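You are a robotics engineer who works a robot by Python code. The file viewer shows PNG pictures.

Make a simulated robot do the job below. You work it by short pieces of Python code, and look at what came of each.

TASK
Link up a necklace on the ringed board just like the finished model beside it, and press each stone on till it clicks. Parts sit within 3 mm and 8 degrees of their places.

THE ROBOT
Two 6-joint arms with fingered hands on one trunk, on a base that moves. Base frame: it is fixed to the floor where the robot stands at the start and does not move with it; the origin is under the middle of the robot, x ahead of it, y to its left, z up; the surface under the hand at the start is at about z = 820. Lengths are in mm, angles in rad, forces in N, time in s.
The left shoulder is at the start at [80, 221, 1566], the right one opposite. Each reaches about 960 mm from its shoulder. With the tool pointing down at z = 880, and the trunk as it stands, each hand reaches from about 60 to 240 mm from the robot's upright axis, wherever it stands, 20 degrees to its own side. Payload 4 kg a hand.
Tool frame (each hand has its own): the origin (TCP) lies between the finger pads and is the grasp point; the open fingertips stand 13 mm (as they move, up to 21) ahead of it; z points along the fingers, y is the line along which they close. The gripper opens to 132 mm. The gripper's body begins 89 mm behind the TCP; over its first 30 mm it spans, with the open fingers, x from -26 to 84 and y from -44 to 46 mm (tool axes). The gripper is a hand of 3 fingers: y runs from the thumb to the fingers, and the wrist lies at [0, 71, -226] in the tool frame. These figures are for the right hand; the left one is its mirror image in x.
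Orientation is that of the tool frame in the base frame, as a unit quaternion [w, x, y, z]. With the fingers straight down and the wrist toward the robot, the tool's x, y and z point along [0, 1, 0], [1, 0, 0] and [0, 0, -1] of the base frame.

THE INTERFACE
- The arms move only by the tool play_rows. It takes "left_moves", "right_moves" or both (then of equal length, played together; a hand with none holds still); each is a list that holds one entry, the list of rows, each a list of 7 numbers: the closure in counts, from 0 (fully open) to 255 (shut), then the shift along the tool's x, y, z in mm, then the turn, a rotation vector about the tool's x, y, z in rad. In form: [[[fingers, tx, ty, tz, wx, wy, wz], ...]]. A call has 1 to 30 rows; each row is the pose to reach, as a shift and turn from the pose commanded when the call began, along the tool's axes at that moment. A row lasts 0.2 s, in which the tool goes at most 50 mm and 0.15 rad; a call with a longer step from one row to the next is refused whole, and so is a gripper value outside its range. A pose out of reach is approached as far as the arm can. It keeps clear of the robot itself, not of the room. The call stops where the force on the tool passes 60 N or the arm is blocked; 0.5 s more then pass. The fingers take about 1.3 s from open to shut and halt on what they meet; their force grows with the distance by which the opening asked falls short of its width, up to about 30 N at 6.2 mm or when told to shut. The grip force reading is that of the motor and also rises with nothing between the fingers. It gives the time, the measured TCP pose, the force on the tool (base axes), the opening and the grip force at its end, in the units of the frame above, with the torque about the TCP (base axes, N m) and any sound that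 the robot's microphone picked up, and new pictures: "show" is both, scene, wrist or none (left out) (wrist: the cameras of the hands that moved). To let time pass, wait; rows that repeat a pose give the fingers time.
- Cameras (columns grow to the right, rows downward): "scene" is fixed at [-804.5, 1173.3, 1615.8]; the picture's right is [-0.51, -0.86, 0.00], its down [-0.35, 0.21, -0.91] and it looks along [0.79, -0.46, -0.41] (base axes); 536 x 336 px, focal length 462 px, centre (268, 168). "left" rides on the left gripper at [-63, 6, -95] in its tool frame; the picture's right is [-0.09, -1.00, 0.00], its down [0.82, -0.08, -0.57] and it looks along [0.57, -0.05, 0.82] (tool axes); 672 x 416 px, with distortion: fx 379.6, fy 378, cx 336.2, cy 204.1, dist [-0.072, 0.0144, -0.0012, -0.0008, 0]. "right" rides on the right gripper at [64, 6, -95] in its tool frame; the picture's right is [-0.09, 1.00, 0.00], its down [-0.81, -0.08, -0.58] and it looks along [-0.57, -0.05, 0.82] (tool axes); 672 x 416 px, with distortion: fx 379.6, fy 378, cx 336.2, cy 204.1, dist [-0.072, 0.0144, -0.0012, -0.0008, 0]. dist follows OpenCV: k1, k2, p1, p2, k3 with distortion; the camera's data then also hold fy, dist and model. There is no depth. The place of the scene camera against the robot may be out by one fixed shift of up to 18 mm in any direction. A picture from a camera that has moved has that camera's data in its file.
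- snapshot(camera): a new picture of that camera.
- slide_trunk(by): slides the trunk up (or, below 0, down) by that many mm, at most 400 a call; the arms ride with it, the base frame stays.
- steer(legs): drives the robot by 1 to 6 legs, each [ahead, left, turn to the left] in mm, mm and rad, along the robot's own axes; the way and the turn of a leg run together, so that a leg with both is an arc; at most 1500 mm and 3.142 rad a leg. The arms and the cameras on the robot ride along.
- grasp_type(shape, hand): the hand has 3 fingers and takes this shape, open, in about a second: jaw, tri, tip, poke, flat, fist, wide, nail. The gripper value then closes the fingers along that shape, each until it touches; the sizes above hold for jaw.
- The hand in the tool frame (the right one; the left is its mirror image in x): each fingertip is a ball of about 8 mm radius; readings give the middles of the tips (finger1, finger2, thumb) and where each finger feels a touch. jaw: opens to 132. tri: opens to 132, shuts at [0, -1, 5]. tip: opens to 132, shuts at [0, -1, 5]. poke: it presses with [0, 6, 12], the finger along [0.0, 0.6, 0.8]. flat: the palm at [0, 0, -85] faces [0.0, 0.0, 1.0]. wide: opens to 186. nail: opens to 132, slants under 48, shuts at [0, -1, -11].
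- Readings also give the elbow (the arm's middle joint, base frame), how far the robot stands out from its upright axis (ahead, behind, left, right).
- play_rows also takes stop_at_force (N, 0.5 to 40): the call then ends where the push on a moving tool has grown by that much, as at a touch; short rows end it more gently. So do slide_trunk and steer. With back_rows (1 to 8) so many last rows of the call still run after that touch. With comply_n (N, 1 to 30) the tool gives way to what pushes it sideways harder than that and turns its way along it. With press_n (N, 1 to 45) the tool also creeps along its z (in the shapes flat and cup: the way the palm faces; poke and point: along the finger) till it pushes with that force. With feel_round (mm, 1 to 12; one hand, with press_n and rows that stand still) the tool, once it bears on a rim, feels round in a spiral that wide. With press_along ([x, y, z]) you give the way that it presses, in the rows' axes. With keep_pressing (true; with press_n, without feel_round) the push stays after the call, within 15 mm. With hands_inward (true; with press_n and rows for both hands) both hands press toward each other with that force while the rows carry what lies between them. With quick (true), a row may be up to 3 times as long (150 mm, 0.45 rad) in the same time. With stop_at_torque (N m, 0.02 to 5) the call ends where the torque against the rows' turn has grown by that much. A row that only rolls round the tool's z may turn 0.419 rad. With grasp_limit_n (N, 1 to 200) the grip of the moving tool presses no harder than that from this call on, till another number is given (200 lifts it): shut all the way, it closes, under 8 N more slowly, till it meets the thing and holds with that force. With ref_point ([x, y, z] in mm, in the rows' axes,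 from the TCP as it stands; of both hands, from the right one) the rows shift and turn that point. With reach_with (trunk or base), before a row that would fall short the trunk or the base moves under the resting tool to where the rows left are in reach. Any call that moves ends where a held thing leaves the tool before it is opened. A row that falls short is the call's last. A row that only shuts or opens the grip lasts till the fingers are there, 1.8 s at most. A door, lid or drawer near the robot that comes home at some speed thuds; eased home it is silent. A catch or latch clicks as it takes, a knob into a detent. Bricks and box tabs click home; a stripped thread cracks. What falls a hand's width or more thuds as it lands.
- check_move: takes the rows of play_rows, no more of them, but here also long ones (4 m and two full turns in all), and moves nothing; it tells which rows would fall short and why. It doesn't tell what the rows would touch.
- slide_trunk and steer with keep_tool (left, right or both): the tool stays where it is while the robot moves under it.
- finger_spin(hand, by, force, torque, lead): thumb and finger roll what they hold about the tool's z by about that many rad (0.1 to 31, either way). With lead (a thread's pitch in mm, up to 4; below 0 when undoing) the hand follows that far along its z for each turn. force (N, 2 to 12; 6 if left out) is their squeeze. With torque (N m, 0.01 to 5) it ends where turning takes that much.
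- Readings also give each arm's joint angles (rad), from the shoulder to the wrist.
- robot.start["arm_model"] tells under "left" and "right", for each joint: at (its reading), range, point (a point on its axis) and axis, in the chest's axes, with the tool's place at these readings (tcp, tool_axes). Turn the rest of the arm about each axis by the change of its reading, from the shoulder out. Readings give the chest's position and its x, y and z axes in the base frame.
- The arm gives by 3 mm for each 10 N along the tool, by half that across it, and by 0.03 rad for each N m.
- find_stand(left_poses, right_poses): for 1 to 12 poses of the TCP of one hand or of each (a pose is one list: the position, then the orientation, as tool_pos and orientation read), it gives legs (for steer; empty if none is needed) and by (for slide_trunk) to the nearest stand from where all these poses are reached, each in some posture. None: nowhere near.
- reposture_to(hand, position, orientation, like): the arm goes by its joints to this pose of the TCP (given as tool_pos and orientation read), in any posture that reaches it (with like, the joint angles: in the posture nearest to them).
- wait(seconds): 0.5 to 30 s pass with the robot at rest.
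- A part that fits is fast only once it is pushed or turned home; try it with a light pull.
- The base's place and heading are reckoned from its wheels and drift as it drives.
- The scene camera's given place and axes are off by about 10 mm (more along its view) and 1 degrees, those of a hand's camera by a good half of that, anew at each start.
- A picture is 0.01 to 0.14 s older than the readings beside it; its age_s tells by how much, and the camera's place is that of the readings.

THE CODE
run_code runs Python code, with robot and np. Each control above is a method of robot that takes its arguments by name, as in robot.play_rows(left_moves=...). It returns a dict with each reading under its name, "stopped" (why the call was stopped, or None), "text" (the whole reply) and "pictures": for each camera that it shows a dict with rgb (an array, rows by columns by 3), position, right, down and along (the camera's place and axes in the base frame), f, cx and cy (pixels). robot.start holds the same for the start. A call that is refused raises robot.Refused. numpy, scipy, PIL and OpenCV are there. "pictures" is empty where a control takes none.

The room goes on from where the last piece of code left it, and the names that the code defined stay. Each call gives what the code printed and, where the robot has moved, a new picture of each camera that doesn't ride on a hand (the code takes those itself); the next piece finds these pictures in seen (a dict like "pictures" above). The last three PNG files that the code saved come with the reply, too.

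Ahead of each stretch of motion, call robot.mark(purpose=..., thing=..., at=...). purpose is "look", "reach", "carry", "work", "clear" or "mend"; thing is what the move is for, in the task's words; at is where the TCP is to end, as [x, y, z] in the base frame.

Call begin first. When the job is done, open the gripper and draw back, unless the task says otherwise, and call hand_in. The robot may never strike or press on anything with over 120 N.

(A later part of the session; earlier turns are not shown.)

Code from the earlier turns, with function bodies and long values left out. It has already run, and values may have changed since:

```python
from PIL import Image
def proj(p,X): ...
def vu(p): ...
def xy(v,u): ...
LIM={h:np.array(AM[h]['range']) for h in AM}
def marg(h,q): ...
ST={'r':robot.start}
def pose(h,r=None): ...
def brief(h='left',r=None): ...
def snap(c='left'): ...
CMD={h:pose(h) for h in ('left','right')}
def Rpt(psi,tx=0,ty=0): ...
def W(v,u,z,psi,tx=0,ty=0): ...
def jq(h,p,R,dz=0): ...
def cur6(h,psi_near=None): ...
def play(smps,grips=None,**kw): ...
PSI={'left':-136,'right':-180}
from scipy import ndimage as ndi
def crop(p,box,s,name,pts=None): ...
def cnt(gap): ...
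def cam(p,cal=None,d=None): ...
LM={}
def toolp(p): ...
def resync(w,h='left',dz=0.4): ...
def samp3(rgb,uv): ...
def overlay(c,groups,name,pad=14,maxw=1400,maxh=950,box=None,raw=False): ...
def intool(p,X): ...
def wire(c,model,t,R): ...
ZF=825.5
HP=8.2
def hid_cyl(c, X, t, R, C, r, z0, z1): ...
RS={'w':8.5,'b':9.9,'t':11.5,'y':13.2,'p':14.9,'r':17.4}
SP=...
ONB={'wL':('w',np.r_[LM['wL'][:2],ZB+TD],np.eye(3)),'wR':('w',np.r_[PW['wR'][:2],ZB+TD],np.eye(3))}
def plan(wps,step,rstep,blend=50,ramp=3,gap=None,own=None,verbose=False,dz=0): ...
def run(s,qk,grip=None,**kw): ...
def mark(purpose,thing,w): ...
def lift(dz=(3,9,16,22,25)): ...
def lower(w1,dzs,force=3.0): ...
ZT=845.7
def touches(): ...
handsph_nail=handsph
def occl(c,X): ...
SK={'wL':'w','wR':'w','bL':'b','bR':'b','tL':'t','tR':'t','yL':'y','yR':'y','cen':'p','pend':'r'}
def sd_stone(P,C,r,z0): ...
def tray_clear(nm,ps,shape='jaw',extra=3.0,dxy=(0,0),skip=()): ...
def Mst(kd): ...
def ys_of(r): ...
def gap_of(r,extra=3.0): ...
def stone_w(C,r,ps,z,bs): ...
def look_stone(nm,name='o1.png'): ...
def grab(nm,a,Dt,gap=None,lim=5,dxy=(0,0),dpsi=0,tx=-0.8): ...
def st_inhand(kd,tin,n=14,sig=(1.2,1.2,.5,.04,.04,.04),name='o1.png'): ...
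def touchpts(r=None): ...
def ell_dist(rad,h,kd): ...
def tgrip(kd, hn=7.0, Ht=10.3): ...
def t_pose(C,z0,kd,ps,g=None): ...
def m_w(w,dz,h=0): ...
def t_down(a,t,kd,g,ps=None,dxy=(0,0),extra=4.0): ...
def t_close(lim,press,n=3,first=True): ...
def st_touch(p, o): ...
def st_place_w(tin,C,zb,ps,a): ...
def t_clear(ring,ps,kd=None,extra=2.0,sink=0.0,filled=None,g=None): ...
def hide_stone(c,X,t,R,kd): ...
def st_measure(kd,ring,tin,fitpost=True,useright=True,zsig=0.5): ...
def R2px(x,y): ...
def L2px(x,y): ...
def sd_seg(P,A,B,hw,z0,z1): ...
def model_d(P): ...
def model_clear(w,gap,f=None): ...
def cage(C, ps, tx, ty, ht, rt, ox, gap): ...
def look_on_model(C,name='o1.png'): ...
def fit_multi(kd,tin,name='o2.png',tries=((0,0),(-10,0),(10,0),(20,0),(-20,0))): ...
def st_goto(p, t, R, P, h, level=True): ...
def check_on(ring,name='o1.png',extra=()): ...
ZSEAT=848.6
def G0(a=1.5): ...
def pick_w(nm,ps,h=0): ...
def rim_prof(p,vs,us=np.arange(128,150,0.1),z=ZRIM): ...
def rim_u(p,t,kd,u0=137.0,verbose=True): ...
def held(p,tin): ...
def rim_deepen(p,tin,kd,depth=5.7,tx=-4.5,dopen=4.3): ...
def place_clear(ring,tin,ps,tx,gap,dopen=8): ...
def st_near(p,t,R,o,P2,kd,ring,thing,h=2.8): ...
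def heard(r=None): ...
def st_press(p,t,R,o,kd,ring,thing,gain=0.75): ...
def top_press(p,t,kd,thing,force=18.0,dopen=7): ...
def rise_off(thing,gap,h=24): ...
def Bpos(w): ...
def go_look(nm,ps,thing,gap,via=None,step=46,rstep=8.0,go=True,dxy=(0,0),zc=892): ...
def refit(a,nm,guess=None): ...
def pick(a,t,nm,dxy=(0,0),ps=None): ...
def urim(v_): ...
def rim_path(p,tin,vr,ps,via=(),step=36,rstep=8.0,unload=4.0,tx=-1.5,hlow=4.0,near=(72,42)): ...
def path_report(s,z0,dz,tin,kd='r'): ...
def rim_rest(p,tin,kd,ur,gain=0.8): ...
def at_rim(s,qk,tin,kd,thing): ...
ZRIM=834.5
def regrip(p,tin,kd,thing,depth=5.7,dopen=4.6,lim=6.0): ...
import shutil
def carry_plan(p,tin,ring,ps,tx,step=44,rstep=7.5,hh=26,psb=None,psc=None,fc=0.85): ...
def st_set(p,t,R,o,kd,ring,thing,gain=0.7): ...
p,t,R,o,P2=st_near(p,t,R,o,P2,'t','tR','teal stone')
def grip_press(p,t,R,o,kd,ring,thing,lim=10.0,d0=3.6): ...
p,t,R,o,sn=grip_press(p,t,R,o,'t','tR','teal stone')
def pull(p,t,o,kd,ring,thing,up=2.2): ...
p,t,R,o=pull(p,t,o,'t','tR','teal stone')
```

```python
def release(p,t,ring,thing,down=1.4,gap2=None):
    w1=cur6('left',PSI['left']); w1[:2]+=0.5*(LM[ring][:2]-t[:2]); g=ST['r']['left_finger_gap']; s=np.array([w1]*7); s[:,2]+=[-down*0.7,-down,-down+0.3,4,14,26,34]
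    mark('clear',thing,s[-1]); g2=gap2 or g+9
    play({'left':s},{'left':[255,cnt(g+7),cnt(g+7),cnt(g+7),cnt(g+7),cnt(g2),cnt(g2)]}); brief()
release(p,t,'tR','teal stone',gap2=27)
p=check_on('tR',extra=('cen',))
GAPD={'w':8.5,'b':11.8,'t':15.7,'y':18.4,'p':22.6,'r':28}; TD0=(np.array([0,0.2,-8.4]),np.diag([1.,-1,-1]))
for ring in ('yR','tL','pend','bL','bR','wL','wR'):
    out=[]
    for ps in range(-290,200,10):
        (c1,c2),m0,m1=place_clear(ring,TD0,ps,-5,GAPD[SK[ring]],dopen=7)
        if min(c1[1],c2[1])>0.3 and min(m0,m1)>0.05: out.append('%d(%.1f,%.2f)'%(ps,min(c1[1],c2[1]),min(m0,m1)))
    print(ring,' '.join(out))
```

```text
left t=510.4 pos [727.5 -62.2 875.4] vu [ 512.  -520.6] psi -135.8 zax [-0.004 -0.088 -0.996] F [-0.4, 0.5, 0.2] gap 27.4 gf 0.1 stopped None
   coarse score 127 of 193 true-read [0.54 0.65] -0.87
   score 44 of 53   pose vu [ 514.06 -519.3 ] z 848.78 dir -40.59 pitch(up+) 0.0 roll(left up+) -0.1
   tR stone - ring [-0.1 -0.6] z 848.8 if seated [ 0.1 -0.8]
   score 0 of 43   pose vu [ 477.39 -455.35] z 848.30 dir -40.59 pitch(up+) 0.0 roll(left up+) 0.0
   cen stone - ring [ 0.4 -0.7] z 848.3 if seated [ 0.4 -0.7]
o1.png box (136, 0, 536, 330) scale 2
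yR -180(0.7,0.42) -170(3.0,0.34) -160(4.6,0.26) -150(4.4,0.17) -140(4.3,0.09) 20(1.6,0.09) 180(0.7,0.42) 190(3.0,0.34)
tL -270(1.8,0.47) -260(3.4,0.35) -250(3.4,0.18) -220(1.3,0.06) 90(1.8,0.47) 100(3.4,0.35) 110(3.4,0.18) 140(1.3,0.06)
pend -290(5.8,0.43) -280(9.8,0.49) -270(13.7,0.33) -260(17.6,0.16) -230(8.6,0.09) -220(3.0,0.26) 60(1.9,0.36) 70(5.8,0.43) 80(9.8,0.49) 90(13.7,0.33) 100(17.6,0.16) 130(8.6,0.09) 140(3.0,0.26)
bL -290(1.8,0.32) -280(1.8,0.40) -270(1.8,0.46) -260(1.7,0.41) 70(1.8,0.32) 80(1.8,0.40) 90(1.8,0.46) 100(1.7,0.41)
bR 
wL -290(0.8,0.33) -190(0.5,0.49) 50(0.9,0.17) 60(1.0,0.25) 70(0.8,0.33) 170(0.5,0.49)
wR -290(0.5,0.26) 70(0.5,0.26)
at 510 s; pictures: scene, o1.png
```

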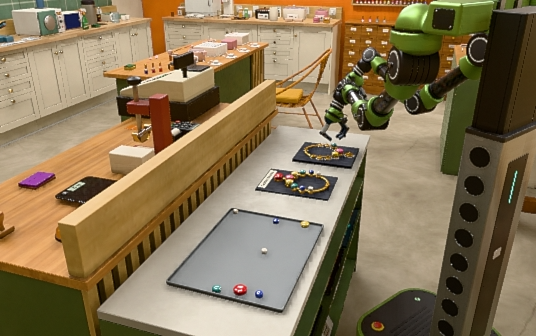

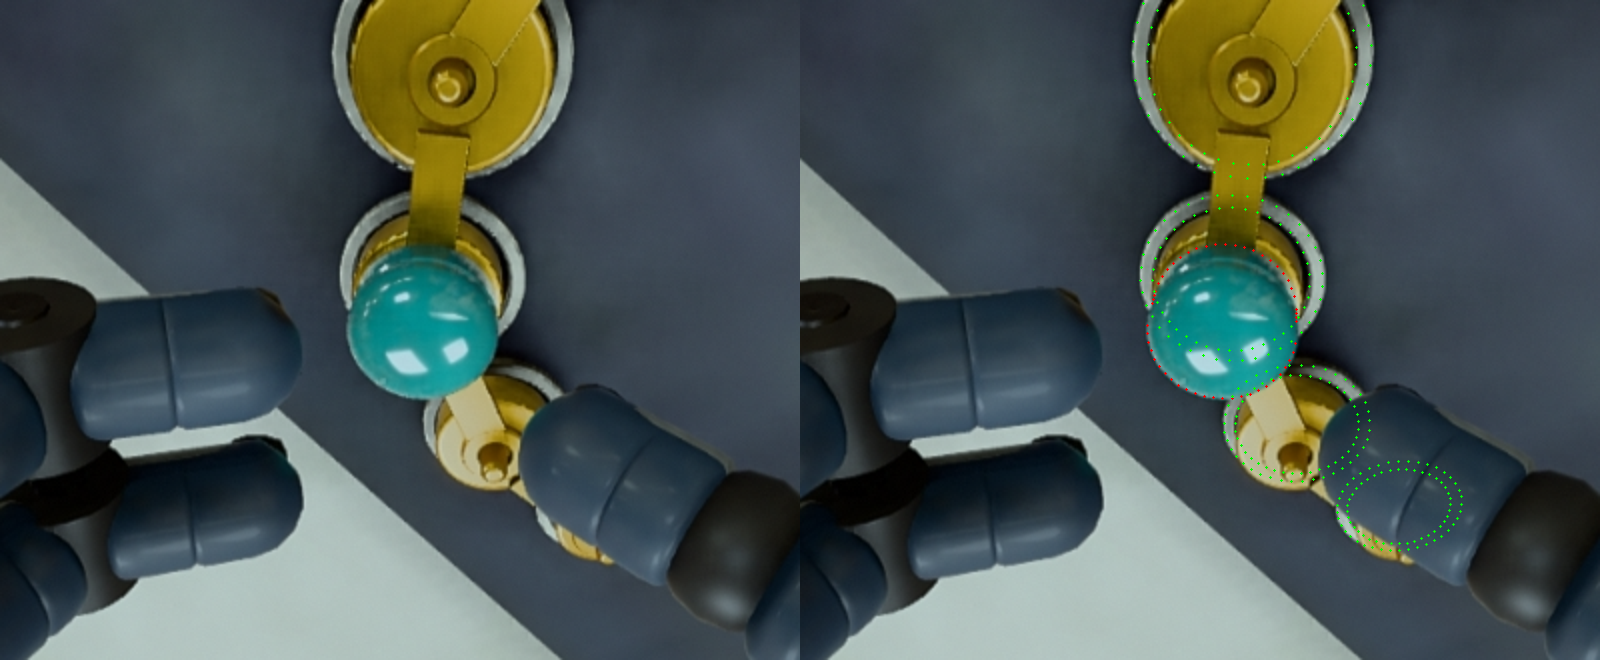

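```python
PS=list(range(-150,230,15)); print('psi      ',' '.join('%5d'%x for x in PS))
def mq(w):
    q=jq('left',w[:3],Rpt(*w[3:]),0)
    return (-9,0) if q is None else (marg('left',q),q[6])
for nm in SP: print('%-9s'%nm,' '.join('%5.2f'%mq(pick_w(nm,ps))[0] for ps in PS)); print('   clear ',' '.join('%5.1f'%tray_clear(nm,ps,'nail')[1] for ps in PS))
for nm,(v_,u_) in dict(R514=(514,138),R607=(607,137),R670=(670,136),N200=(411,200),N350=(411,350),N480=(411,480),F200=(740,200),F480=(740,480),L540=(540,568),L600=(600,568)).items():
    print('%-9s'%nm,' '.join('%5.2f'%mq(W(v_,u_,828,ps,-4.5))[0] for ps in PS))
print('q7 R607  ',' '.join('%5.2f'%mq(W(607,137,828,ps,-4.5))[1] for ps in PS)); print(LIM['left'])
TD1=(np.array([0,0.2,-6.9]),TD0[1])
for ring in ('yR','bR','wL','wR'):
    print(ring,[(ps,)+tuple(x for x in (lambda z:(z[0][0],z[1],z[2]))(place_clear(ring,TD1,ps,-5,GAPD[SK[ring]],dopen=7))) for ps in ((10,15,20,25,30,35,40) if ring=='yR' else (50,60,70,80,90,100,110))])
```

```text
psi        -150  -135  -120  -105   -90   -75   -60   -45   -30   -15     0    15    30    45    60    75    90   105   120   135   150   165   180   195   210   225
w1         0.16  0.45  0.59  0.48  0.34  0.20  0.07 -0.06 -0.16 -0.24 -0.29 -0.31 -0.29 -0.24 -0.16 -0.06  0.07  0.20  0.34  0.48  0.59  0.45  0.16 -0.14  0.16  0.45
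   clear   -5.5  -4.6  -5.1  -7.0  -7.0  -7.0  -5.1  -4.6  -5.5  -7.0  -7.0  -6.1  -5.2  -5.2  -4.8  -3.5  -3.0  -3.5  -4.8  -5.2  -5.2  -6.1  -7.0  -7.0  -5.5  -4.6
w2         0.13 -0.11  0.18  0.46  0.54  0.40  0.26  0.11 -0.03 -0.16 -0.28 -0.37 -0.43 -0.45 -0.42 -0.36 -0.26 -0.14 -0.01  0.14  0.28  0.41  0.43  0.41  0.13 -0.11
   clear   64.3  69.9  78.6  89.8 100.0 100.2  86.9  75.5  67.0  61.8  60.0  61.8  67.0  75.5  86.9 100.3  97.4  89.8  78.6  69.9  64.3  62.0  63.2  62.0  64.3  69.9
b1         0.00  0.30  0.56  0.44  0.30  0.14 -0.01 -0.15 -0.29 -0.40 -0.49 -0.54 -0.54 -0.49 -0.41 -0.29 -0.16 -0.02  0.13  0.29  0.44  0.57  0.31  0.02  0.00  0.30
   clear   -1.8  -3.2  -3.7  -3.3  -2.5  -3.3  -3.7  -3.2  -1.8   1.6   6.2  10.7   7.0   2.9  -0.1  -1.5  -1.9  -1.5  -0.1   2.9   7.0  10.7   6.2   1.6  -1.8  -3.2
b2         0.18  0.18 -0.13  0.17  0.31  0.33  0.34  0.35  0.30  0.18  0.08  0.01 -0.03 -0.03 -0.02 -0.03 -0.03  0.01  0.08  0.14  0.14  0.14  0.15  0.16  0.18  0.18
   clear    7.8  11.3   8.2   6.2   5.5   6.2   7.7   1.4  -2.6  -3.2  -0.8  -3.3  -2.4   1.9   1.0   0.9   1.4   0.9   1.0   2.0   5.0   3.2   2.0   3.5   7.8  11.3
t2         0.29  0.04  0.03  0.29  0.26  0.21  0.12 -9.00 -9.00 -9.00 -9.00 -9.00 -9.00 -9.00 -9.00 -9.00 -9.00 -9.00 -9.00 -9.00 -9.00  0.12  0.20  0.26  0.29  0.04
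   clear   -0.2  -2.1  -4.7  -5.2  -5.2  -5.2  -4.7  -2.1   1.8   6.0   1.0  -3.4  -6.1  -7.0  -7.0  -6.8  -5.2  -6.8  -7.0  -7.0  -6.1  -3.4  -0.4   2.0  -0.2  -2.1
y1        -0.10  0.23  0.52  0.48  0.32  0.16  0.00 -0.15 -0.29 -0.42 -0.52 -0.59 -0.61 -0.57 -0.50 -0.39 -0.26 -0.11  0.04  0.20  0.36  0.52  0.45  0.15 -0.10  0.23
   clear   -7.0  -5.9  -5.3  -7.0  -7.0  -7.0  -5.3  -5.9  -7.0  -7.0  -4.3   1.2  -3.4  -5.2  -5.2  -4.5  -3.9  -4.5  -5.2  -5.2  -3.4   1.2  -4.3  -7.0  -7.0  -5.9
r          0.27  0.10 -0.05  0.27  0.38  0.39  0.34  0.29  0.22  0.13 -0.00 -9.00 -9.00 -9.00 -9.00 -9.00 -9.00 -9.00  0.08  0.18  0.22  0.22  0.23  0.25  0.27  0.10
   clear   -0.8   7.6   4.0   1.9   1.2   1.9   4.0   8.2  10.8   3.0  -1.4   1.5  -1.3  -0.2  -1.6  -1.8  -1.2  -1.8  -1.6  -0.2  -1.4  -4.8  -1.1  -4.8  -0.8   7.6
R514       0.03  0.31  0.51  0.38  0.24  0.09 -0.05 -0.19 -0.32 -0.43 -0.52 -0.56 -0.56 -0.51 -0.42 -0.31 -0.18 -0.03  0.11  0.26  0.40  0.52  0.27 -0.01  0.03  0.31
R607       0.11  0.38  0.49  0.37  0.24  0.09 -0.05 -0.18 -0.30 -0.40 -0.47 -0.50 -0.48 -0.42 -0.32 -0.21 -0.08  0.06  0.20  0.34  0.46  0.44  0.18 -0.11  0.11  0.38
R670       0.15  0.42  0.52  0.40  0.27  0.13 -0.01 -0.13 -0.24 -0.33 -0.39 -0.41 -0.39 -0.33 -0.24 -0.12  0.00  0.14  0.27  0.41  0.52  0.41  0.14 -0.13  0.15  0.42
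N200       0.09 -0.06  0.25  0.53  0.43  0.28  0.13 -0.02 -0.17 -0.30 -0.42 -0.51 -0.57 -0.58 -0.55 -0.47 -0.36 -0.23 -0.09  0.06  0.21  0.36  0.44  0.38  0.09 -0.06
N350       0.23  0.09 -0.09  0.19  0.38  0.40  0.31  0.17  0.03 -0.11 -0.24 -0.36 -0.45 -0.51 -0.53 -0.49 -0.42 -0.32 -0.19 -0.06  0.08  0.17  0.18  0.20  0.23  0.09
N480       0.10  0.12 -0.04  0.05  0.21  0.23  0.25  0.26  0.21  0.08 -0.05 -0.17 -0.26 -0.33 -0.36 -0.35 -0.31 -0.23 -0.13 -0.01  0.06  0.06  0.06  0.08  0.10  0.12
F200       0.08  0.37  0.51  0.48  0.42  0.29  0.17  0.05 -0.05 -0.12 -0.17 -0.19 -0.19 -0.15 -0.09 -0.00  0.10  0.22  0.35  0.46  0.49  0.51  0.23 -0.06  0.08  0.37
F480      -9.00 -9.00 -9.00 -9.00 -9.00 -9.00 -9.00 -9.00 -9.00 -9.00 -9.00 -9.00 -9.00 -9.00 -9.00 -9.00 -9.00 -9.00 -9.00 -9.00 -9.00 -9.00 -9.00 -9.00 -9.00 -9.00
L540       0.24  0.15 -0.10  0.22  0.31  0.27  0.22  0.16  0.06 -9.00 -9.00 -9.00 -9.00 -9.00 -9.00 -9.00 -9.00 -9.00 -9.00 -9.00  0.09  0.17  0.21  0.22  0.24  0.15
L600       0.18  0.07  0.00  0.19  0.15  0.08 -9.00 -9.00 -9.00 -9.00 -9.00 -9.00 -9.00 -9.00 -9.00 -9.00 -9.00 -9.00 -9.00 -9.00 -9.00 -9.00  0.06  0.14  0.18  0.07
q7 R607   -2.89 -2.62 -2.37 -2.14 -1.93 -1.72 -1.50 -1.28 -1.03 -0.74 -0.41 -0.05  0.32  0.66  0.96  1.22  1.45  1.66  1.87  2.09  2.31  2.56  2.83  3.11 -2.89 -2.62
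[[-1.8675   1.8675 ]
 [-1.15192  2.16421]
 [ 0.       0.     ]
 [ 0.03491  2.56563]
 [-2.86234  2.86234]
 [-2.00713  2.00713]
 [-3.00197  3.00197]]
yR [(10, ('StR', -1.8), 0.08, 0.01), (15, ('StR', 0.0), 0.12, 0.05), (20, ('StR', 1.6), 0.16, 0.09), (25, ('cen', 1.9), 0.2, 0.13), (30, ('cen', 0.9), 0.24, 0.17), (35, ('cen', -0.1), 0.28, 0.21), (40, ('cen', -0.9), 0.32, 0.25)]
bR [(50, ('wR', -0.8), 0.25, 0.3), (60, ('wR', 0.5), 0.28, 0.33), (70, ('wR', 0.9), 0.31, 0.35), (80, ('tR', 0.9), 0.33, 0.38), (90, ('tR', -0.8), 0.35, 0.39), (100, ('tR', -2.1), 0.33, 0.31), (110, ('StR', -4.3), 0.13, 0.12)]
wL [(50, ('bL', 1.6), 0.23, 0.16), (60, ('bL', 1.7), 0.32, 0.25), (70, ('bL', 1.5), 0.4, 0.33), (80, ('bL', 0.1), 0.48, 0.41), (90, ('bL', -1.3), 0.55, 0.48), (100, ('bL', -2.4), 0.48, 0.45), (110, ('bL', -2.6), 0.31, 0.28)]
wR [(50, ('bR', -0.4), 0.18, 0.24), (60, ('bR', 1.0), 0.22, 0.28), (70, ('bR', 1.4), 0.26, 0.31), (80, ('bR', 1.2), 0.29, 0.33), (90, ('bR', 1.0), 0.31, 0.35), (100, ('bR', 0.1), 0.32, 0.36), (110, ('bR', -1.4), 0.19, 0.17)]
at 510 s; pictures: none, as the robot has not moved
```

```python
def tray_clear(nm,ps,shape='nail',extra=3.0,dxy=(0,0),skip=(),C=None,h=0):
    kd=nm[0]; C=SP[nm] if C is None else C; w=t_pose(C,ZF+h,kd,ps,G0()); w[:3]-=Rpt(*w[3:])@[dxy[0],dxy[1],0]; S=handsph_nail(GAPF[kd]+2*extra); P=w[:3]+S[:,:3]@Rpt(*w[3:]).T; rad=S[:,3]; D={}
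    for n2,C2 in SP.items():
        if n2!=nm and n2 not in skip: D[n2]=(sd_stone(P,C2,RS[n2[0]],ZF)-rad).min()
    V=np.array([vu(x) for x in P]); a_=np.min([np.abs(V[:,1]-urim(V[:,0])-0.4),np.abs(V[:,1]-568.5),np.abs(V[:,0]-411.1),np.abs(V[:,0]-740.5)],0)-2.3
    D['rim']=(np.hypot(np.maximum(a_,0),np.maximum(P[:,2]-ZRIM,0))-rad).min(); o=min(D,key=D.get); return w,round(float(D[o]),1),o
GAPF={'w':9.5,'b':13,'t':16.5,'y':20.2,'p':24.6,'r':29.5}
print([(ps,tray_clear('y1',ps,extra=3.5)[1:]) for ps in (155,160,163,166,170)])
w0=cur6('left',PSI['left']); zb=pose('left')[0][2]-w0[2]; print(zb)
wl=pick_w('y1',163,34); wl[:2]-=Bpos(wl); wl[2]-=zb*0.6
for via in ([W(560,-490,915,-75),W(610,-360,925,25),W(560,-60,905,125)],[W(560,-470,912,-85),W(620,-300,920,25),W(540,-10,900,130)]):
    s,m,qk=plan(via+[wl],50,15,blend=120,ramp=3); print(qk,[(round(vu(w)[0]),round(vu(w)[1]),round(w[2]),round(w[3]),round(w[4]),round(w[5])) for w in s])
    lows=[]
    for w in s:
        S=handsph_nail(28); Rw=Rpt(*w[3:]); P=w[:3]+S[:,:3]@Rw.T; lows.append((round((P[:,2]-S[:,3]).min()+zb),round((w[:3]+Rw@[-85,0,-80])[2]+zb)))
    print(lows)
```

```text
[(155, (-2.3, 'rim')), (160, (-0.5, 'rim')), (163, (0.7, 'rim')), (166, (0.6, 'rim')), (170, (-0.9, 'rim'))]
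-6.244029505246317
   tilt up to 46 deg
   rows 26 margin 0.05 max step 48 mm 0.306 rad
True [(509, -521, 882, -135, -5, 0), (515, -517, 886, -128, -7, 7), (526, -510, 893, -115, -14, 15), (538, -503, 901, -101, -23, 20), (549, -493, 907, -86, -33, 19), (559, -480, 912, -72, -41, 13), (568, -465, 916, -57, -45, 3), (576, -448, 918, -43, -46, -7), (583, -430, 920, -28, -43, -16), (590, -411, 921, -14, -37, -24), (597, -391, 922, 0, -29, -30), (600, -366, 923, 15, -20, -33), (601, -336, 922, 29, -12, -33), (599, -301, 921, 43, -4, -30), (594, -262, 918, 58, 2, -27), (586, -219, 916, 72, 5, -22), (579, -176, 913, 86, 8, -18), (571, -131, 909, 101, 8, -13), (560, -85, 904, 114, 8, -9), (546, -39, 898, 126, 6, -7), (531, 5, 891, 136, 5, -5), (513, 49, 883, 144, 3, -3), (495, 92, 874, 152, 1, -2), (478, 132, 866, 159, 0, -1), (468, 153, 862, 162, -1, 0), (467, 157, 861, 163, -1, 0)]
[(879, 956), (882, 949), (886, 940), (889, 935), (889, 938), (884, 948), (882, 961), (884, 976), (889, 991), (897, 1005), (907, 1017), (911, 1024), (914, 1027), (911, 1026), (908, 1022), (905, 1015), (903, 1008), (900, 999), (896, 990), (892, 981), (885, 971), (878, 961), (870, 950), (863, 941), (859, 936), (858, 935)]
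   tilt up to 49 deg
   rows 25 margin 0.05 max step 48 mm 0.315 rad
True [(509, -520, 882, -135, -5, 0), (517, -513, 887, -128, -7, 7), (530, -500, 894, -115, -14, 16), (544, -484, 902, -100, -24, 22), (556, -467, 908, -86, -34, 21), (566, -447, 912, -71, -43, 15), (575, -426, 914, -57, -47, 6), (583, -404, 915, -42, -48, -5), (591, -381, 916, -28, -46, -15), (599, -359, 917, -13, -40, -23), (606, -335, 918, 1, -32, -29), (608, -308, 918, 16, -23, -32), (607, -277, 917, 30, -14, -33), (603, -243, 916, 45, -7, -31), (594, -205, 913, 59, 0, -27), (583, -165, 911, 74, 4, -23), (572, -125, 908, 88, 6, -18), (560, -85, 905, 103, 7, -13), (547, -41, 900, 117, 7, -9), (531, 5, 894, 130, 5, -6), (514, 49, 886, 141, 4, -4), (495, 92, 876, 150, 2, -2), (478, 132, 867, 158, 0, -1), (469, 153, 862, 162, -1, 0), (467, 157, 861, 163, -1, 0)]
[(879, 956), (882, 949), (887, 940), (889, 933), (887, 935), (881, 942), (877, 954), (877, 968), (881, 983), (889, 997), (899, 1009), (905, 1018), (908, 1021), (907, 1021), (904, 1017), (901, 1011), (898, 1003), (896, 995), (893, 986), (888, 976), (881, 965), (872, 953), (863, 942), (859, 936), (858, 935)]
at 510 s; pictures: none, as the robot has not moved
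```

```python
via=[W(560,-490,925,-75),W(610,-360,933,25),W(560,-60,908,125)]
s,m,qk=plan(via+[wl],48,13.5,blend=120,ramp=3); assert len(s)<=30 and m>0.04
mark('reach','yellow stone',pick_w('y1',163)); run(s,qk,grip=cnt(28))
a,t,Dt=look_stone('y1')
```

```text
tilt up to 47 deg
   rows 28 margin 0.05 max step 46 mm 0.287 rad
left t=517.2 pos [253.  424.3 855.3] vu [468.2 157.6] psi -196.9 zax [-0.018 -0.005 -1.   ] F [-0.3, -0.5, 0.3] gap 27.7 gf 0.0 stopped None
   score 46 of 53   pose vu [468.64 155.88] z 825.93 dir -40.59 pitch(up+) 0.0 roll(left up+) -0.0
   stone vu [468.6 155.8] in tool [ 0.95 -1.84 29.24] bias [ 0.8 -0.3] -5.9 [ 0.08  0.46 -0.21]
o1.png box (0, 0, 672, 416) scale 2
at 517 s; pictures: scene, o1.png
```

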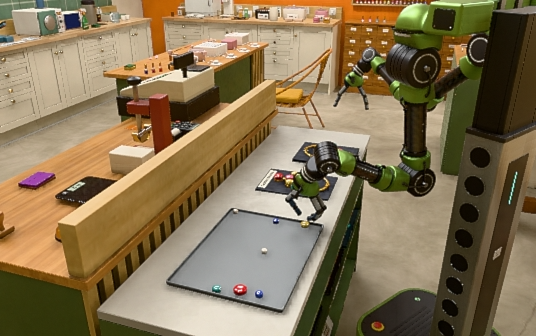

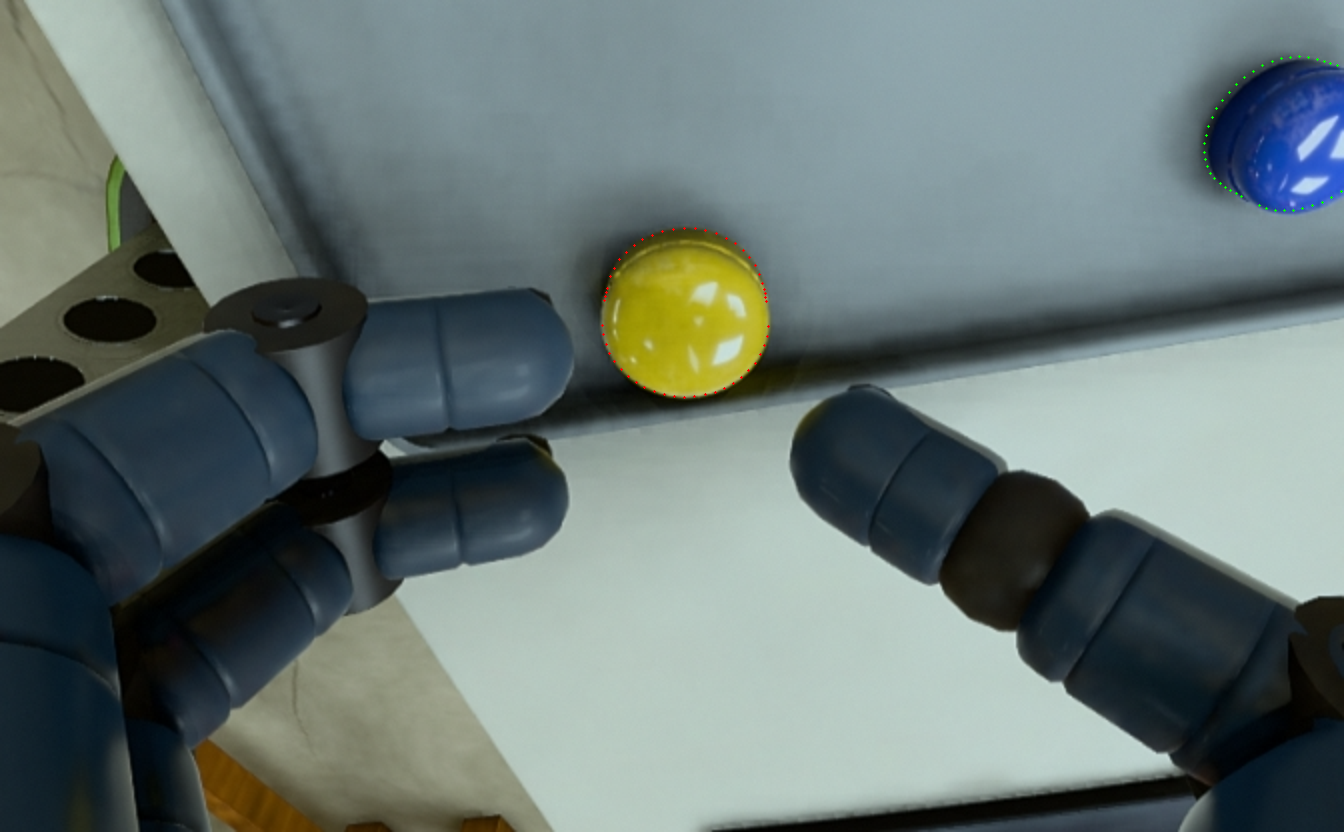

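```python
c=cam(a); vv=np.arange(415,600,4.)
G_=[np.array([np.r_[xy(v_,urim(v_)+du),z_] for v_ in vv]) for du,z_ in ((-1.7,833.7),(2.2,832.4),(2.2,825.5))]
uu=np.arange(140,260,4.); G_+=[np.array([np.r_[xy(v_,u_),z_] for u_ in uu]) for v_,z_ in ((411.1,834.5),(413.4,825.5))]
overlay(c,G_,'o1.png',box=(60,0,560,240),raw=False,maxw=1500)
for v_ in (490,500,510,530,560):
    us,pr=rim_prof(a,[v_],np.arange(128,150,0.1),z=833.7); g=np.gradient(ndi.gaussian_filter1d(pr[0],3)); i=np.argmin(g[:120]); print(v_,'silhouette u %.1f'%us[i],'-> middle %.1f'%(us[i]+1.7),'model %.1f'%urim(v_))
print([(ps,dx,tray_clear('y1',ps,extra=3.0,dxy=(dx,0))[1:]) for ps in (161,164,167) for dx in (0,1.5,3)])
```

```text
o1.png box (60, 0, 560, 240) scale 3
490 silhouette u 139.2 -> middle 140.9 model 138.2
500 silhouette u 139.3 -> middle 141.0 model 138.1
510 silhouette u 136.5 -> middle 138.2 model 138.0
530 silhouette u 139.0 -> middle 140.7 model 137.8
560 silhouette u 138.7 -> middle 140.4 model 137.5
[(161, 0, (-1.2, 'rim')), (161, 1.5, (0.0, 'rim')), (161, 3, (1.3, 'rim')), (164, 0, (-0.2, 'rim')), (164, 1.5, (1.2, 'rim')), (164, 3, (2.6, 'rim')), (167, 0, (-1.3, 'rim')), (167, 1.5, (0.2, 'rim')), (167, 3, (1.6, 'rim'))]
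at 517 s; pictures: o1.png
```

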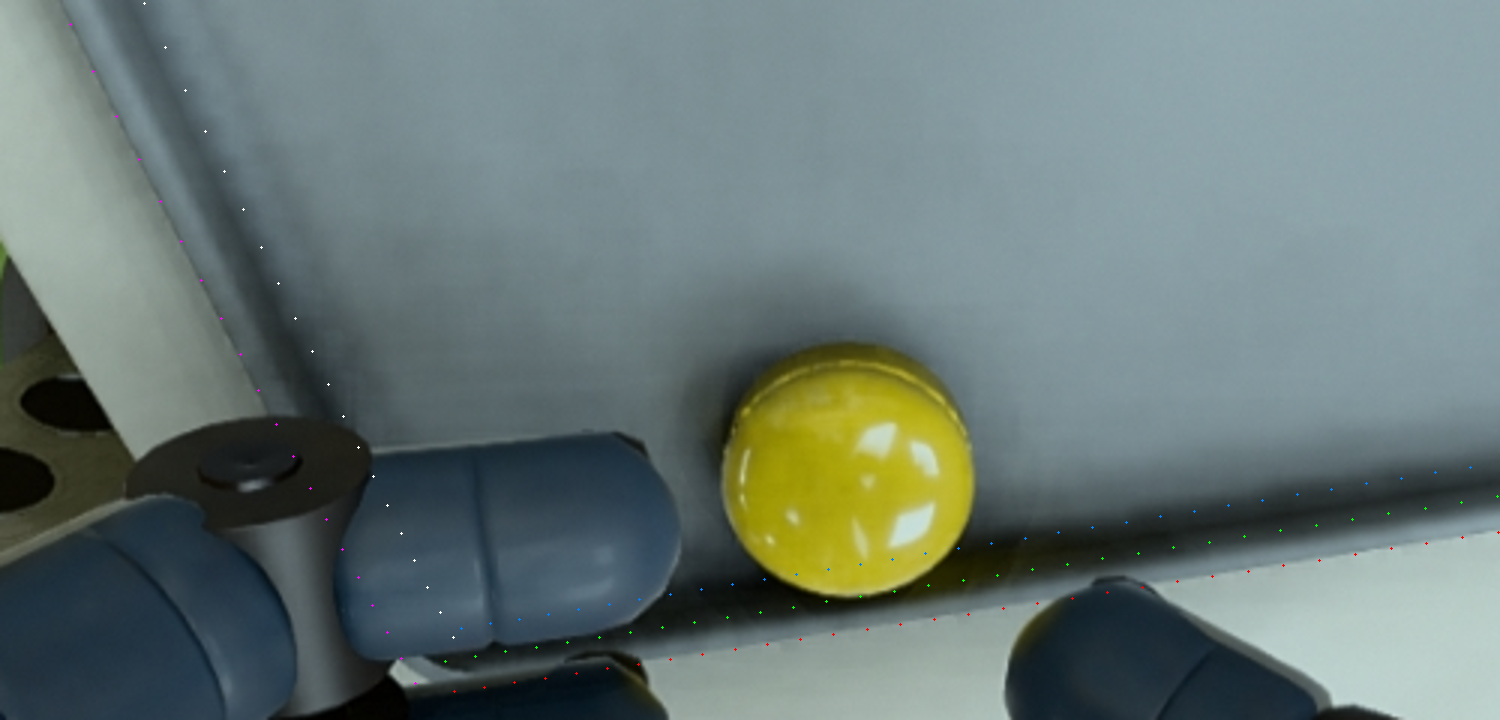

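```python
t_down(a,t,'y',G0(),dxy=(2.2,0),ps=164)
p=snap('left'); tp,tR=toolp(p); p,o=fit_multi('y',(intool(p,np.r_[SP['y1'],ZF]),tR.T),tries=((0,0),))
```

```text
left t=520.2 pos [253.4 425.6 823.5] vu [469.3 158.3] psi -195.7 zax [-0.015 -0.002 -1.   ] F [-1.4, 0.0, 2.4] gap 27.6 gf 0.1 stopped stopped in row 13 (left hand): the force on the tool changed by as much as was asked; the commanded pose now lies on the row's line, as far along as the tool got
   >> left_touch: [-, -, [2.6, -22.3, -2.8]]
   scores [47] in tool [ 2.02  0.3  -2.79] axis in tool [1.  0.1] world vu [468.1 156.1] z 826.6 tilt 1.6
o2.png box (247, 131, 422, 302) scale 3
   touch (r,h) [None, None, (22.6, -0.0)] pads [(25.7, 7.8), (24.5, 8.3), (23.5, 9.2)]
at 520 s; pictures: scene, o2.png
```

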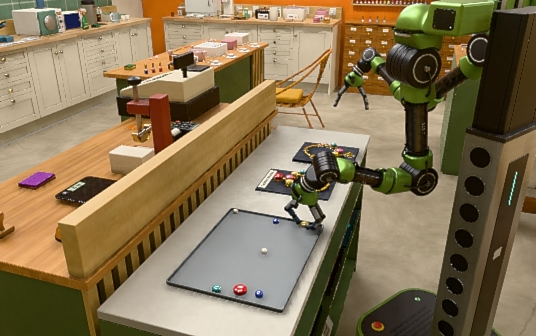

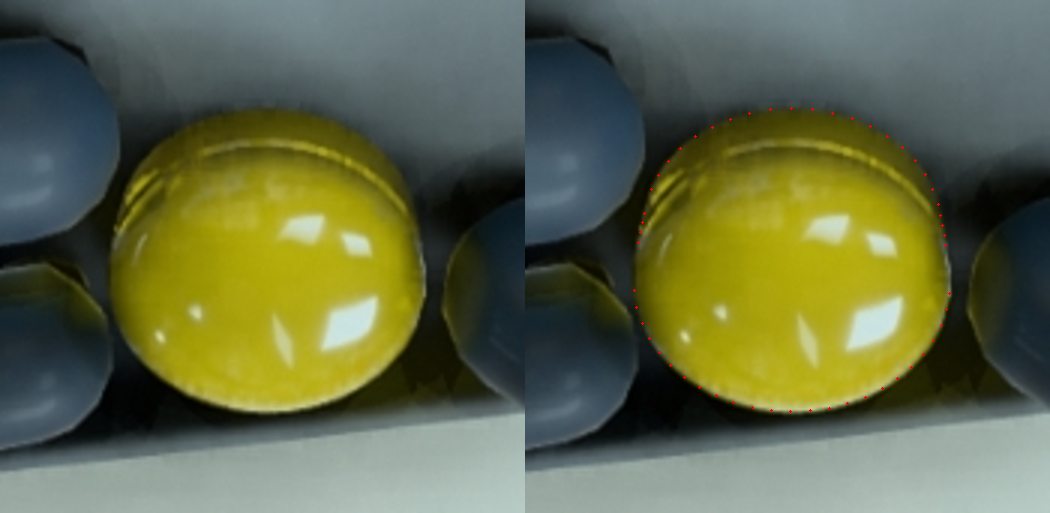

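```python
def close_on(nm,o):
    t_close(3,3); t_close(4.5,10,n=4,first=False); return fit_multi(nm[0],(o[0]*[0.3,1,1],o[1]),tries=((0,0),))
p,o=close_on('y1',o); tin=o
RIMC={'R':lambda a_:137.0-0.010*(a_-607),'N':lambda a_:412.7+0.010*(a_-180),'F':lambda a_:739.5+0.010*(a_-180)}
def rxy(side,a_,c_): return xy(a_,c_) if side=='R' else xy(c_,a_)
def rac(side,P): v_,u_=vu(P); return (v_,u_) if side=='R' else (u_,v_)
def rim_u(p,t,kd,u0=None,side='R'):
    c=cam(p); a0,c0=rac(side,t); u0=RIMC[side](a0) if u0 is None else u0; pts=[]; cs=np.arange(u0-8,u0+8,0.1); lo,hi=(425,725) if side=='R' else (150,555); sl=-0.010 if side=='R' else 0.010
    for a_ in np.arange(a0-76,a0+76,5.):
        if not lo<a_<hi: continue
        X=np.array([np.r_[rxy(side,a_+da,u0+dc),ZRIM-1] for da in (-3,3) for dc in (-4,4)]); uv=proj(c,X)
        if hid_cyl(c,X,t,np.eye(3),[0,0],RS[kd]+1,0,15).any() or occl(c,X).any() or (uv<3).any() or (uv>[668,412]).any(): continue
        pr=sum(samp3(c['rgb'],proj(c,np.array([np.r_[rxy(side,a_+da,c_),ZRIM-1.3] for c_ in cs]))).mean(-1) for da in np.linspace(-2.5,2.5,6))/6
        sc=np.array([pr[i-8:i+9].mean()-0.5*pr[i-23:i-18].mean()-0.5*pr[i+19:i+24].mean() for i in range(40,len(cs)-40)]); i=int(sc.argmax())
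        if sc[i]>6: pts.append((a_-a0,cs[i+40]))
    pts=np.array(pts); e=pts[:,1]-sl*pts[:,0]; m_=np.median(e); g=np.abs(e-m_)<0.8; m_=e[g].mean()
    print('   rim middle %.2f n %d of %d res %.2f; stone - rim %.2f; base over rim %.1f'%(m_,g.sum(),len(g),e[g].std(),c0-m_,t[2]-ZRIM))
    aa=np.arange(a0-70,a0+80,4.); aa=aa[(aa>lo-12)&(aa<hi+12)]
    overlay(c,[np.array([np.r_[rxy(side,a_,m_+sl*(a_-a0)+dc),ZRIM-1.8] for a_ in aa]) for dc in (-2.1,2.1)]+[wire(c,Mst(kd),t,np.eye(3))],'o3.png',box=(236,20,436,396),raw=True,maxw=900,maxh=800); return m_
def rim_rest(p,tin,kd,ur,gain=0.8,side='R'):
    t,R=held(p,tin); w1=cur6('left',PSI['left']); w1[:2]+=rxy(side,0,gain*(ur-rac(side,t)[1])); h=max(t[2]-ZRIM,0.5)
    return lower(w1,np.r_[0.2,np.arange(max(h-1.0,0.8),h+4.2,1.0)],force=2.5)
def rim_path(p,tin,side,ar,ps,via=(),step=36,rstep=8.0,unload=4.0,tx=-1.5,hlow=4.0,near=(72,44),kd='r'):
    w0=cur6('left',PSI['left']); tp,tR=toolp(p); off=(tp-w0[:3])[:2]-Bpos(w0); CR=RIMC[side](ar); E=rxy(side,ar,CR)
    def at(C,h,ps_):
        w=st_place_w(tin,C,0,ps_,-tx); w[:2]-=0.4*off+Bpos(w); w[2]=w0[2]+unload+h; return w
    C0=(tp+tR@tin[0])[:2]; wa=w0.copy(); wa[2]+=unload+hlow; wps=[wa]+[at(xy(v_,u_),hlow,ps_) for v_,u_,ps_ in via]
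    Cl,pl=(xy(*via[-1][:2]),via[-1][2]) if via else (C0,w0[3]); dl=abs(rac(side,Cl)[1]-CR)
    for dd,h in ((near[0],hlow),(near[1],13.0)):
        if dl>dd+8: f_=(dl-dd)/dl; wps.append(at(Cl+(E-Cl)*f_,max(h,hlow),pl+(ps-pl)*min(1,f_*1.2)))
    wps.append(at(E,12.8,ps)); s,m,qk=plan(wps,step,rstep,blend=5,ramp=2)
    wa2=w0.copy(); wa2[2]+=unload+min(hlow*0.7,5); s=np.vstack([wa2,s]); s[2:,2]=np.maximum(s[2:,2],min(wa[2],s[-1,2])); s[1,2]=max(s[1,2],wa2[2]+min(1.2+0.3*(hlow-4),6))
    path_report(s,w0[2]+unload,tp[2]-w0[2]-unload+1,tin,kd); return s,qk
def at_rim(s,qk,tin,kd,thing,side):
    mark('carry',thing,s[-1]-[0,0,8,0,0,0]); r=run(s,qk)
    p,o=fit_multi(kd,tin,tries=((0,0),(-10,0),(10,0)),name='o1.png'); t,R=held(p,o)
    if r['stopped'] or R[2,2]<np.cos(np.radians(7)) or touches()<3: print('CHECK'); return p,o,None
    return p,o,rim_u(p,t,kd,side=side)
def rest(p,o,kd,ur,side):
    rim_rest(p,o,kd,ur,side=side); p,o=fit_multi(kd,o,tries=((0,0),(-10,0),(10,0))); t,R=held(p,o); return p,o,rim_u(p,t,kd,u0=ur,side=side)
SP.pop('y1')
s,qk=rim_path(p,tin,'N',195,180,hlow=13,step=24,kd='y')
```

```text
left t=521.7 pos [253.6 425.5 823.1] vu [469.4 158.1] psi -195.8 zax [-0.019 -0.004 -1.   ] F [1.3, 0.0, 2.5] gap 21.0 gf 3.1 stopped None
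   >> left_touch: [[-6.5, 10.3, -8.4], [8.3, 13.1, -9.7], [2.1, -14.9, -6.6]]
[[-12.1, 14.3, -11.5], [12.4, 19.4, -10.4], [0.1, -20.0, -11.3]] [0.1, 0.27, 2.56]
left t=522.7 pos [253.1 426.4 821.8] vu [469.6 159.1] psi -195.8 zax [-0.016 -0.002 -1.   ] F [0.4, -0.1, 9.7] gap 21.1 gf 5.0 stopped None
   >> left_touch: [[-6.1, 9.7, -8.3], [8.3, 13.6, -9.7], [2.6, -15.3, -5.9]]
[[-12.2, 14.2, -12.1], [12.4, 19.4, -10.4], [0.4, -19.7, -12.9]] [0.91, 0.15, 6.47]
   scores [30] in tool [ 2.21 -0.07 -3.57] axis in tool [-0.2  1.7] world vu [469.1 156.7] z 825.5 tilt 0.9
o2.png box (248, 133, 423, 305) scale 3
   touch (r,h) [(12.7, 5.0), (14.8, 6.5), (15.3, 1.9)] pads [(20.1, 9.0), (21.8, 7.4), (20.0, 8.8)]
   rows 6 margin 0.42 max step 21 mm 0.090 rad
    [(469, 158, 5.0, 164), (469, 158, 8.9, 164), (464, 162, 13.0, 166), (447, 174, 13.0, 171), (430, 185, 12.9, 175), (415, 195, 12.8, 179), (412, 197, 12.8, 180)] least clearance (35.4, 'b1') rim 3.0
at 523 s; pictures: scene, o2.png
```

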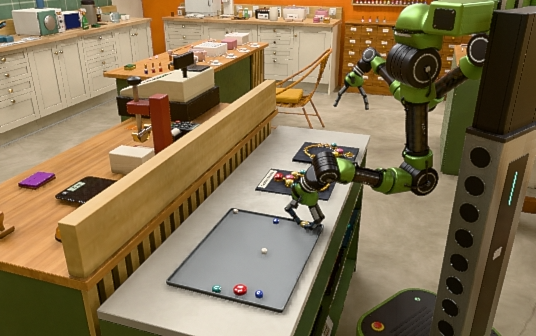

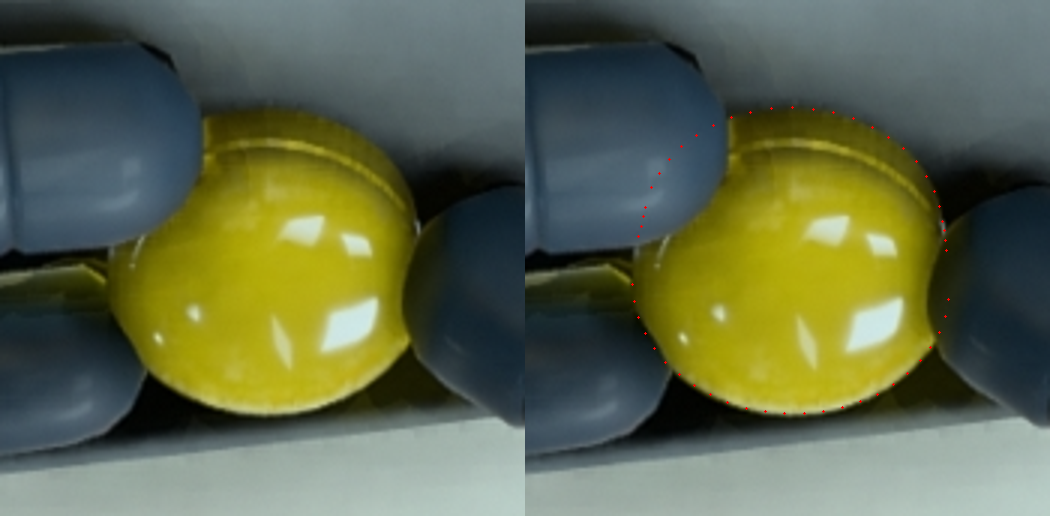

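```python
mark('carry','yellow stone',s[-1]-[0,0,8,0,0,0]); z_floor_cmd=cur6('left',PSI['left'])[2]+4.0
lift((3,6,7.5))
p,o=fit_multi('y',tin,tries=((0,0),(-10,0),(10,0))); print(ST['r']['left_fingertips'])
```

```text
left t=523.7 pos [252.4 426.9 826.7] vu [469.4 160. ] psi -195.7 zax [-0.02  -0.006 -1.   ] F [-0.3, -0.3, 0.4] gap 20.4 gf 4.8 stopped None
   >> left_touch: [[-7.1, 10.4, -6.8], [8.6, 13.4, -9.0], [1.3, -13.5, -9.1]]
   scores [30, 28, 28] in tool [ 2.1  -0.18 -2.68] axis in tool [0.4 0.4] world vu [468.4 157.1] z 829.2 tilt 1.0
o2.png box (249, 131, 424, 302) scale 3
   touch (r,h) [(14.0, 4.1), (15.0, 6.5), (13.4, 6.3)] pads [(20.3, 9.4), (22.0, 7.9), (18.7, 9.0)]
[[-12.2, 14.2, -12.1], [12.4, 19.4, -10.4], [-0.9, -18.6, -11.8]]
at 524 s; pictures: scene, o2.png
```

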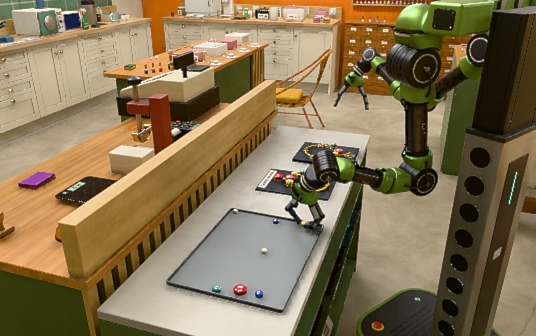

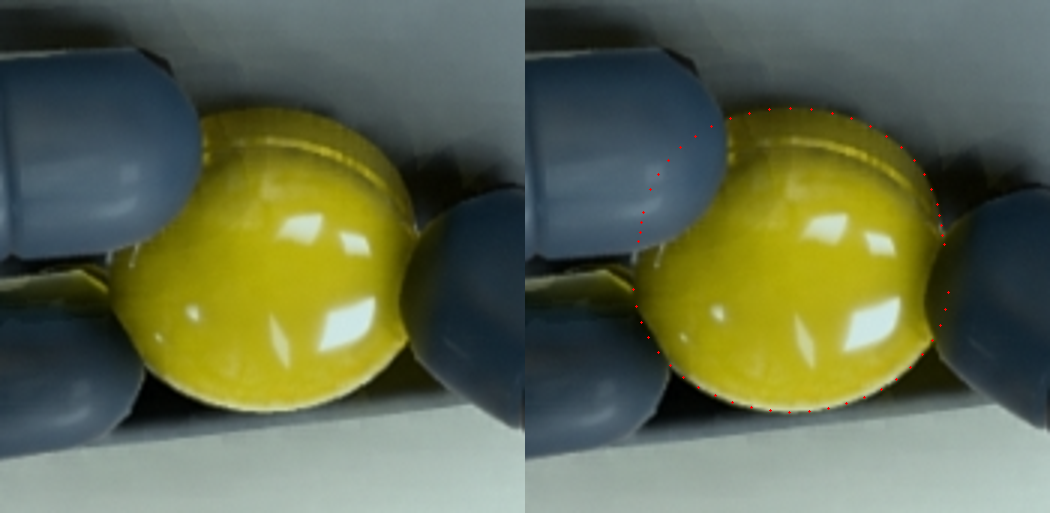

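```python
tin=o; s,qk=rim_path(p,tin,'N',195,180,hlow=13,step=24,kd='y',unload=-3.5); s=s[1:]
p,o,ur=at_rim(s,qk,tin,'y','yellow stone','N')
```

```text
rows 6 margin 0.42 max step 19 mm 0.077 rad
    [(469, 158, 5.0, 164), (469, 158, 8.9, 164), (460, 165, 13.0, 167), (444, 176, 12.9, 172), (428, 186, 12.9, 176), (415, 195, 12.8, 179), (413, 197, 12.8, 180)] least clearance (39.0, 'b1') rim 5.6
left t=525.3 pos [187.5 417.2 834.2] vu [413.8 194.8] psi -179.5 zax [-0.017 -0.014 -1.   ] F [-0.9, 0.4, 0.2] gap 19.2 gf 3.8 stopped None
   >> left_touch: [[-6.5, 10.4, -9.6], [7.4, 13.1, -8.3], [1.7, -12.8, -7.2]]
   scores [27, 27, 27] in tool [ 2.19  0.1  -2.28] axis in tool [-1.2 -5.5] world vu [413.2 193.5] z 837.5 tilt 6.9
o1.png box (251, 130, 426, 302) scale 3
   touch (r,h) [(13.9, 6.5), (14.5, 4.6), (12.4, 6.1)] pads [(20.3, 7.7), (21.2, 7.4), (18.8, 12.7)]
   rim middle 411.60 n 7 of 7 res 0.19; stone - rim 1.56; base over rim 3.0
o3.png box (236, 20, 436, 396) scale 2
at 525 s; pictures: scene, o1.png, o3.png
```

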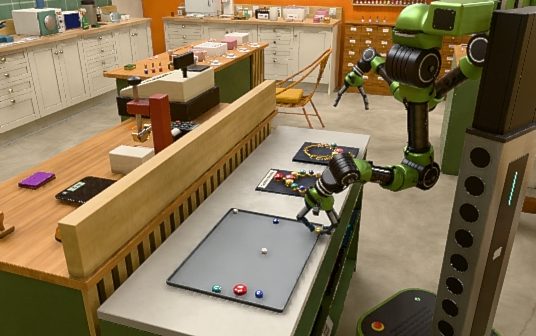

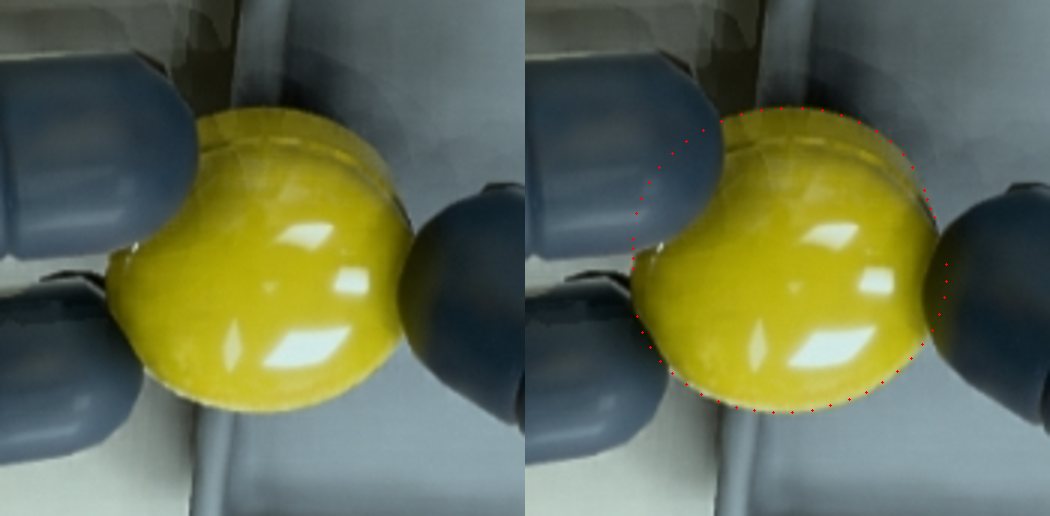

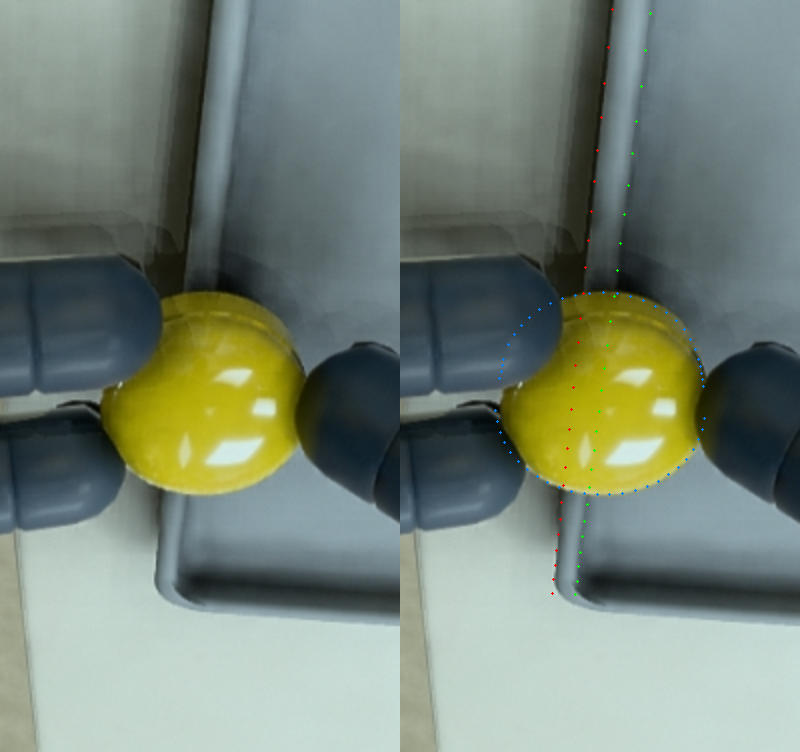

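```python
w1=cur6('left',PSI['left']); w1[:2]+=xy(-2.1,0)
lower(w1,np.array([1.0,2.4,3.5,4.6,5.7,6.8]),force=2.5)
p,o=fit_multi('y',o,tries=((0,0),(-10,0),(10,0),(-18,0))); t,R=held(p,o); ur=rim_u(p,t,'y',u0=ur,side='N'); print('mass centre - rim',vu(t+R@[0,0,6])[0]-ur)
```

```text
left t=526.4 pos [185.1 416.9 835.8] vu [411.8 196.2] psi -179.6 zax [-0.021 -0.012 -1.   ] F [1.2, 0.1, 1.4] gap 17.8 gf 4.7 stopped stopped in row 3 (left hand): the force on the tool changed by as much as was asked; the commanded pose now lies on the row's line, as far along as the tool got
   >> left_touch: [[-6.9, 8.4, -4.6], [7.2, 11.6, -6.0], [0.9, -13.3, -8.1]]
   scores [29, 29, 27, 28] in tool [ 1.87 -0.57 -0.9 ] axis in tool [  0.8 -10.8] world vu [411.7 194.4] z 836.1 tilt 12.2
o2.png box (255, 127, 429, 297) scale 3
   touch (r,h) [(12.9, 1.8), (14.0, 2.8), (11.2, 9.4)] pads [(21.4, 7.1), (22.1, 7.5), (16.0, 14.7)]
   rim middle 410.68 n 8 of 8 res 0.21; stone - rim 1.05; base over rim 1.6
o3.png box (236, 20, 436, 396) scale 2
mass centre - rim 2.313602486943978
at 526 s; pictures: scene, o2.png, o3.png
```

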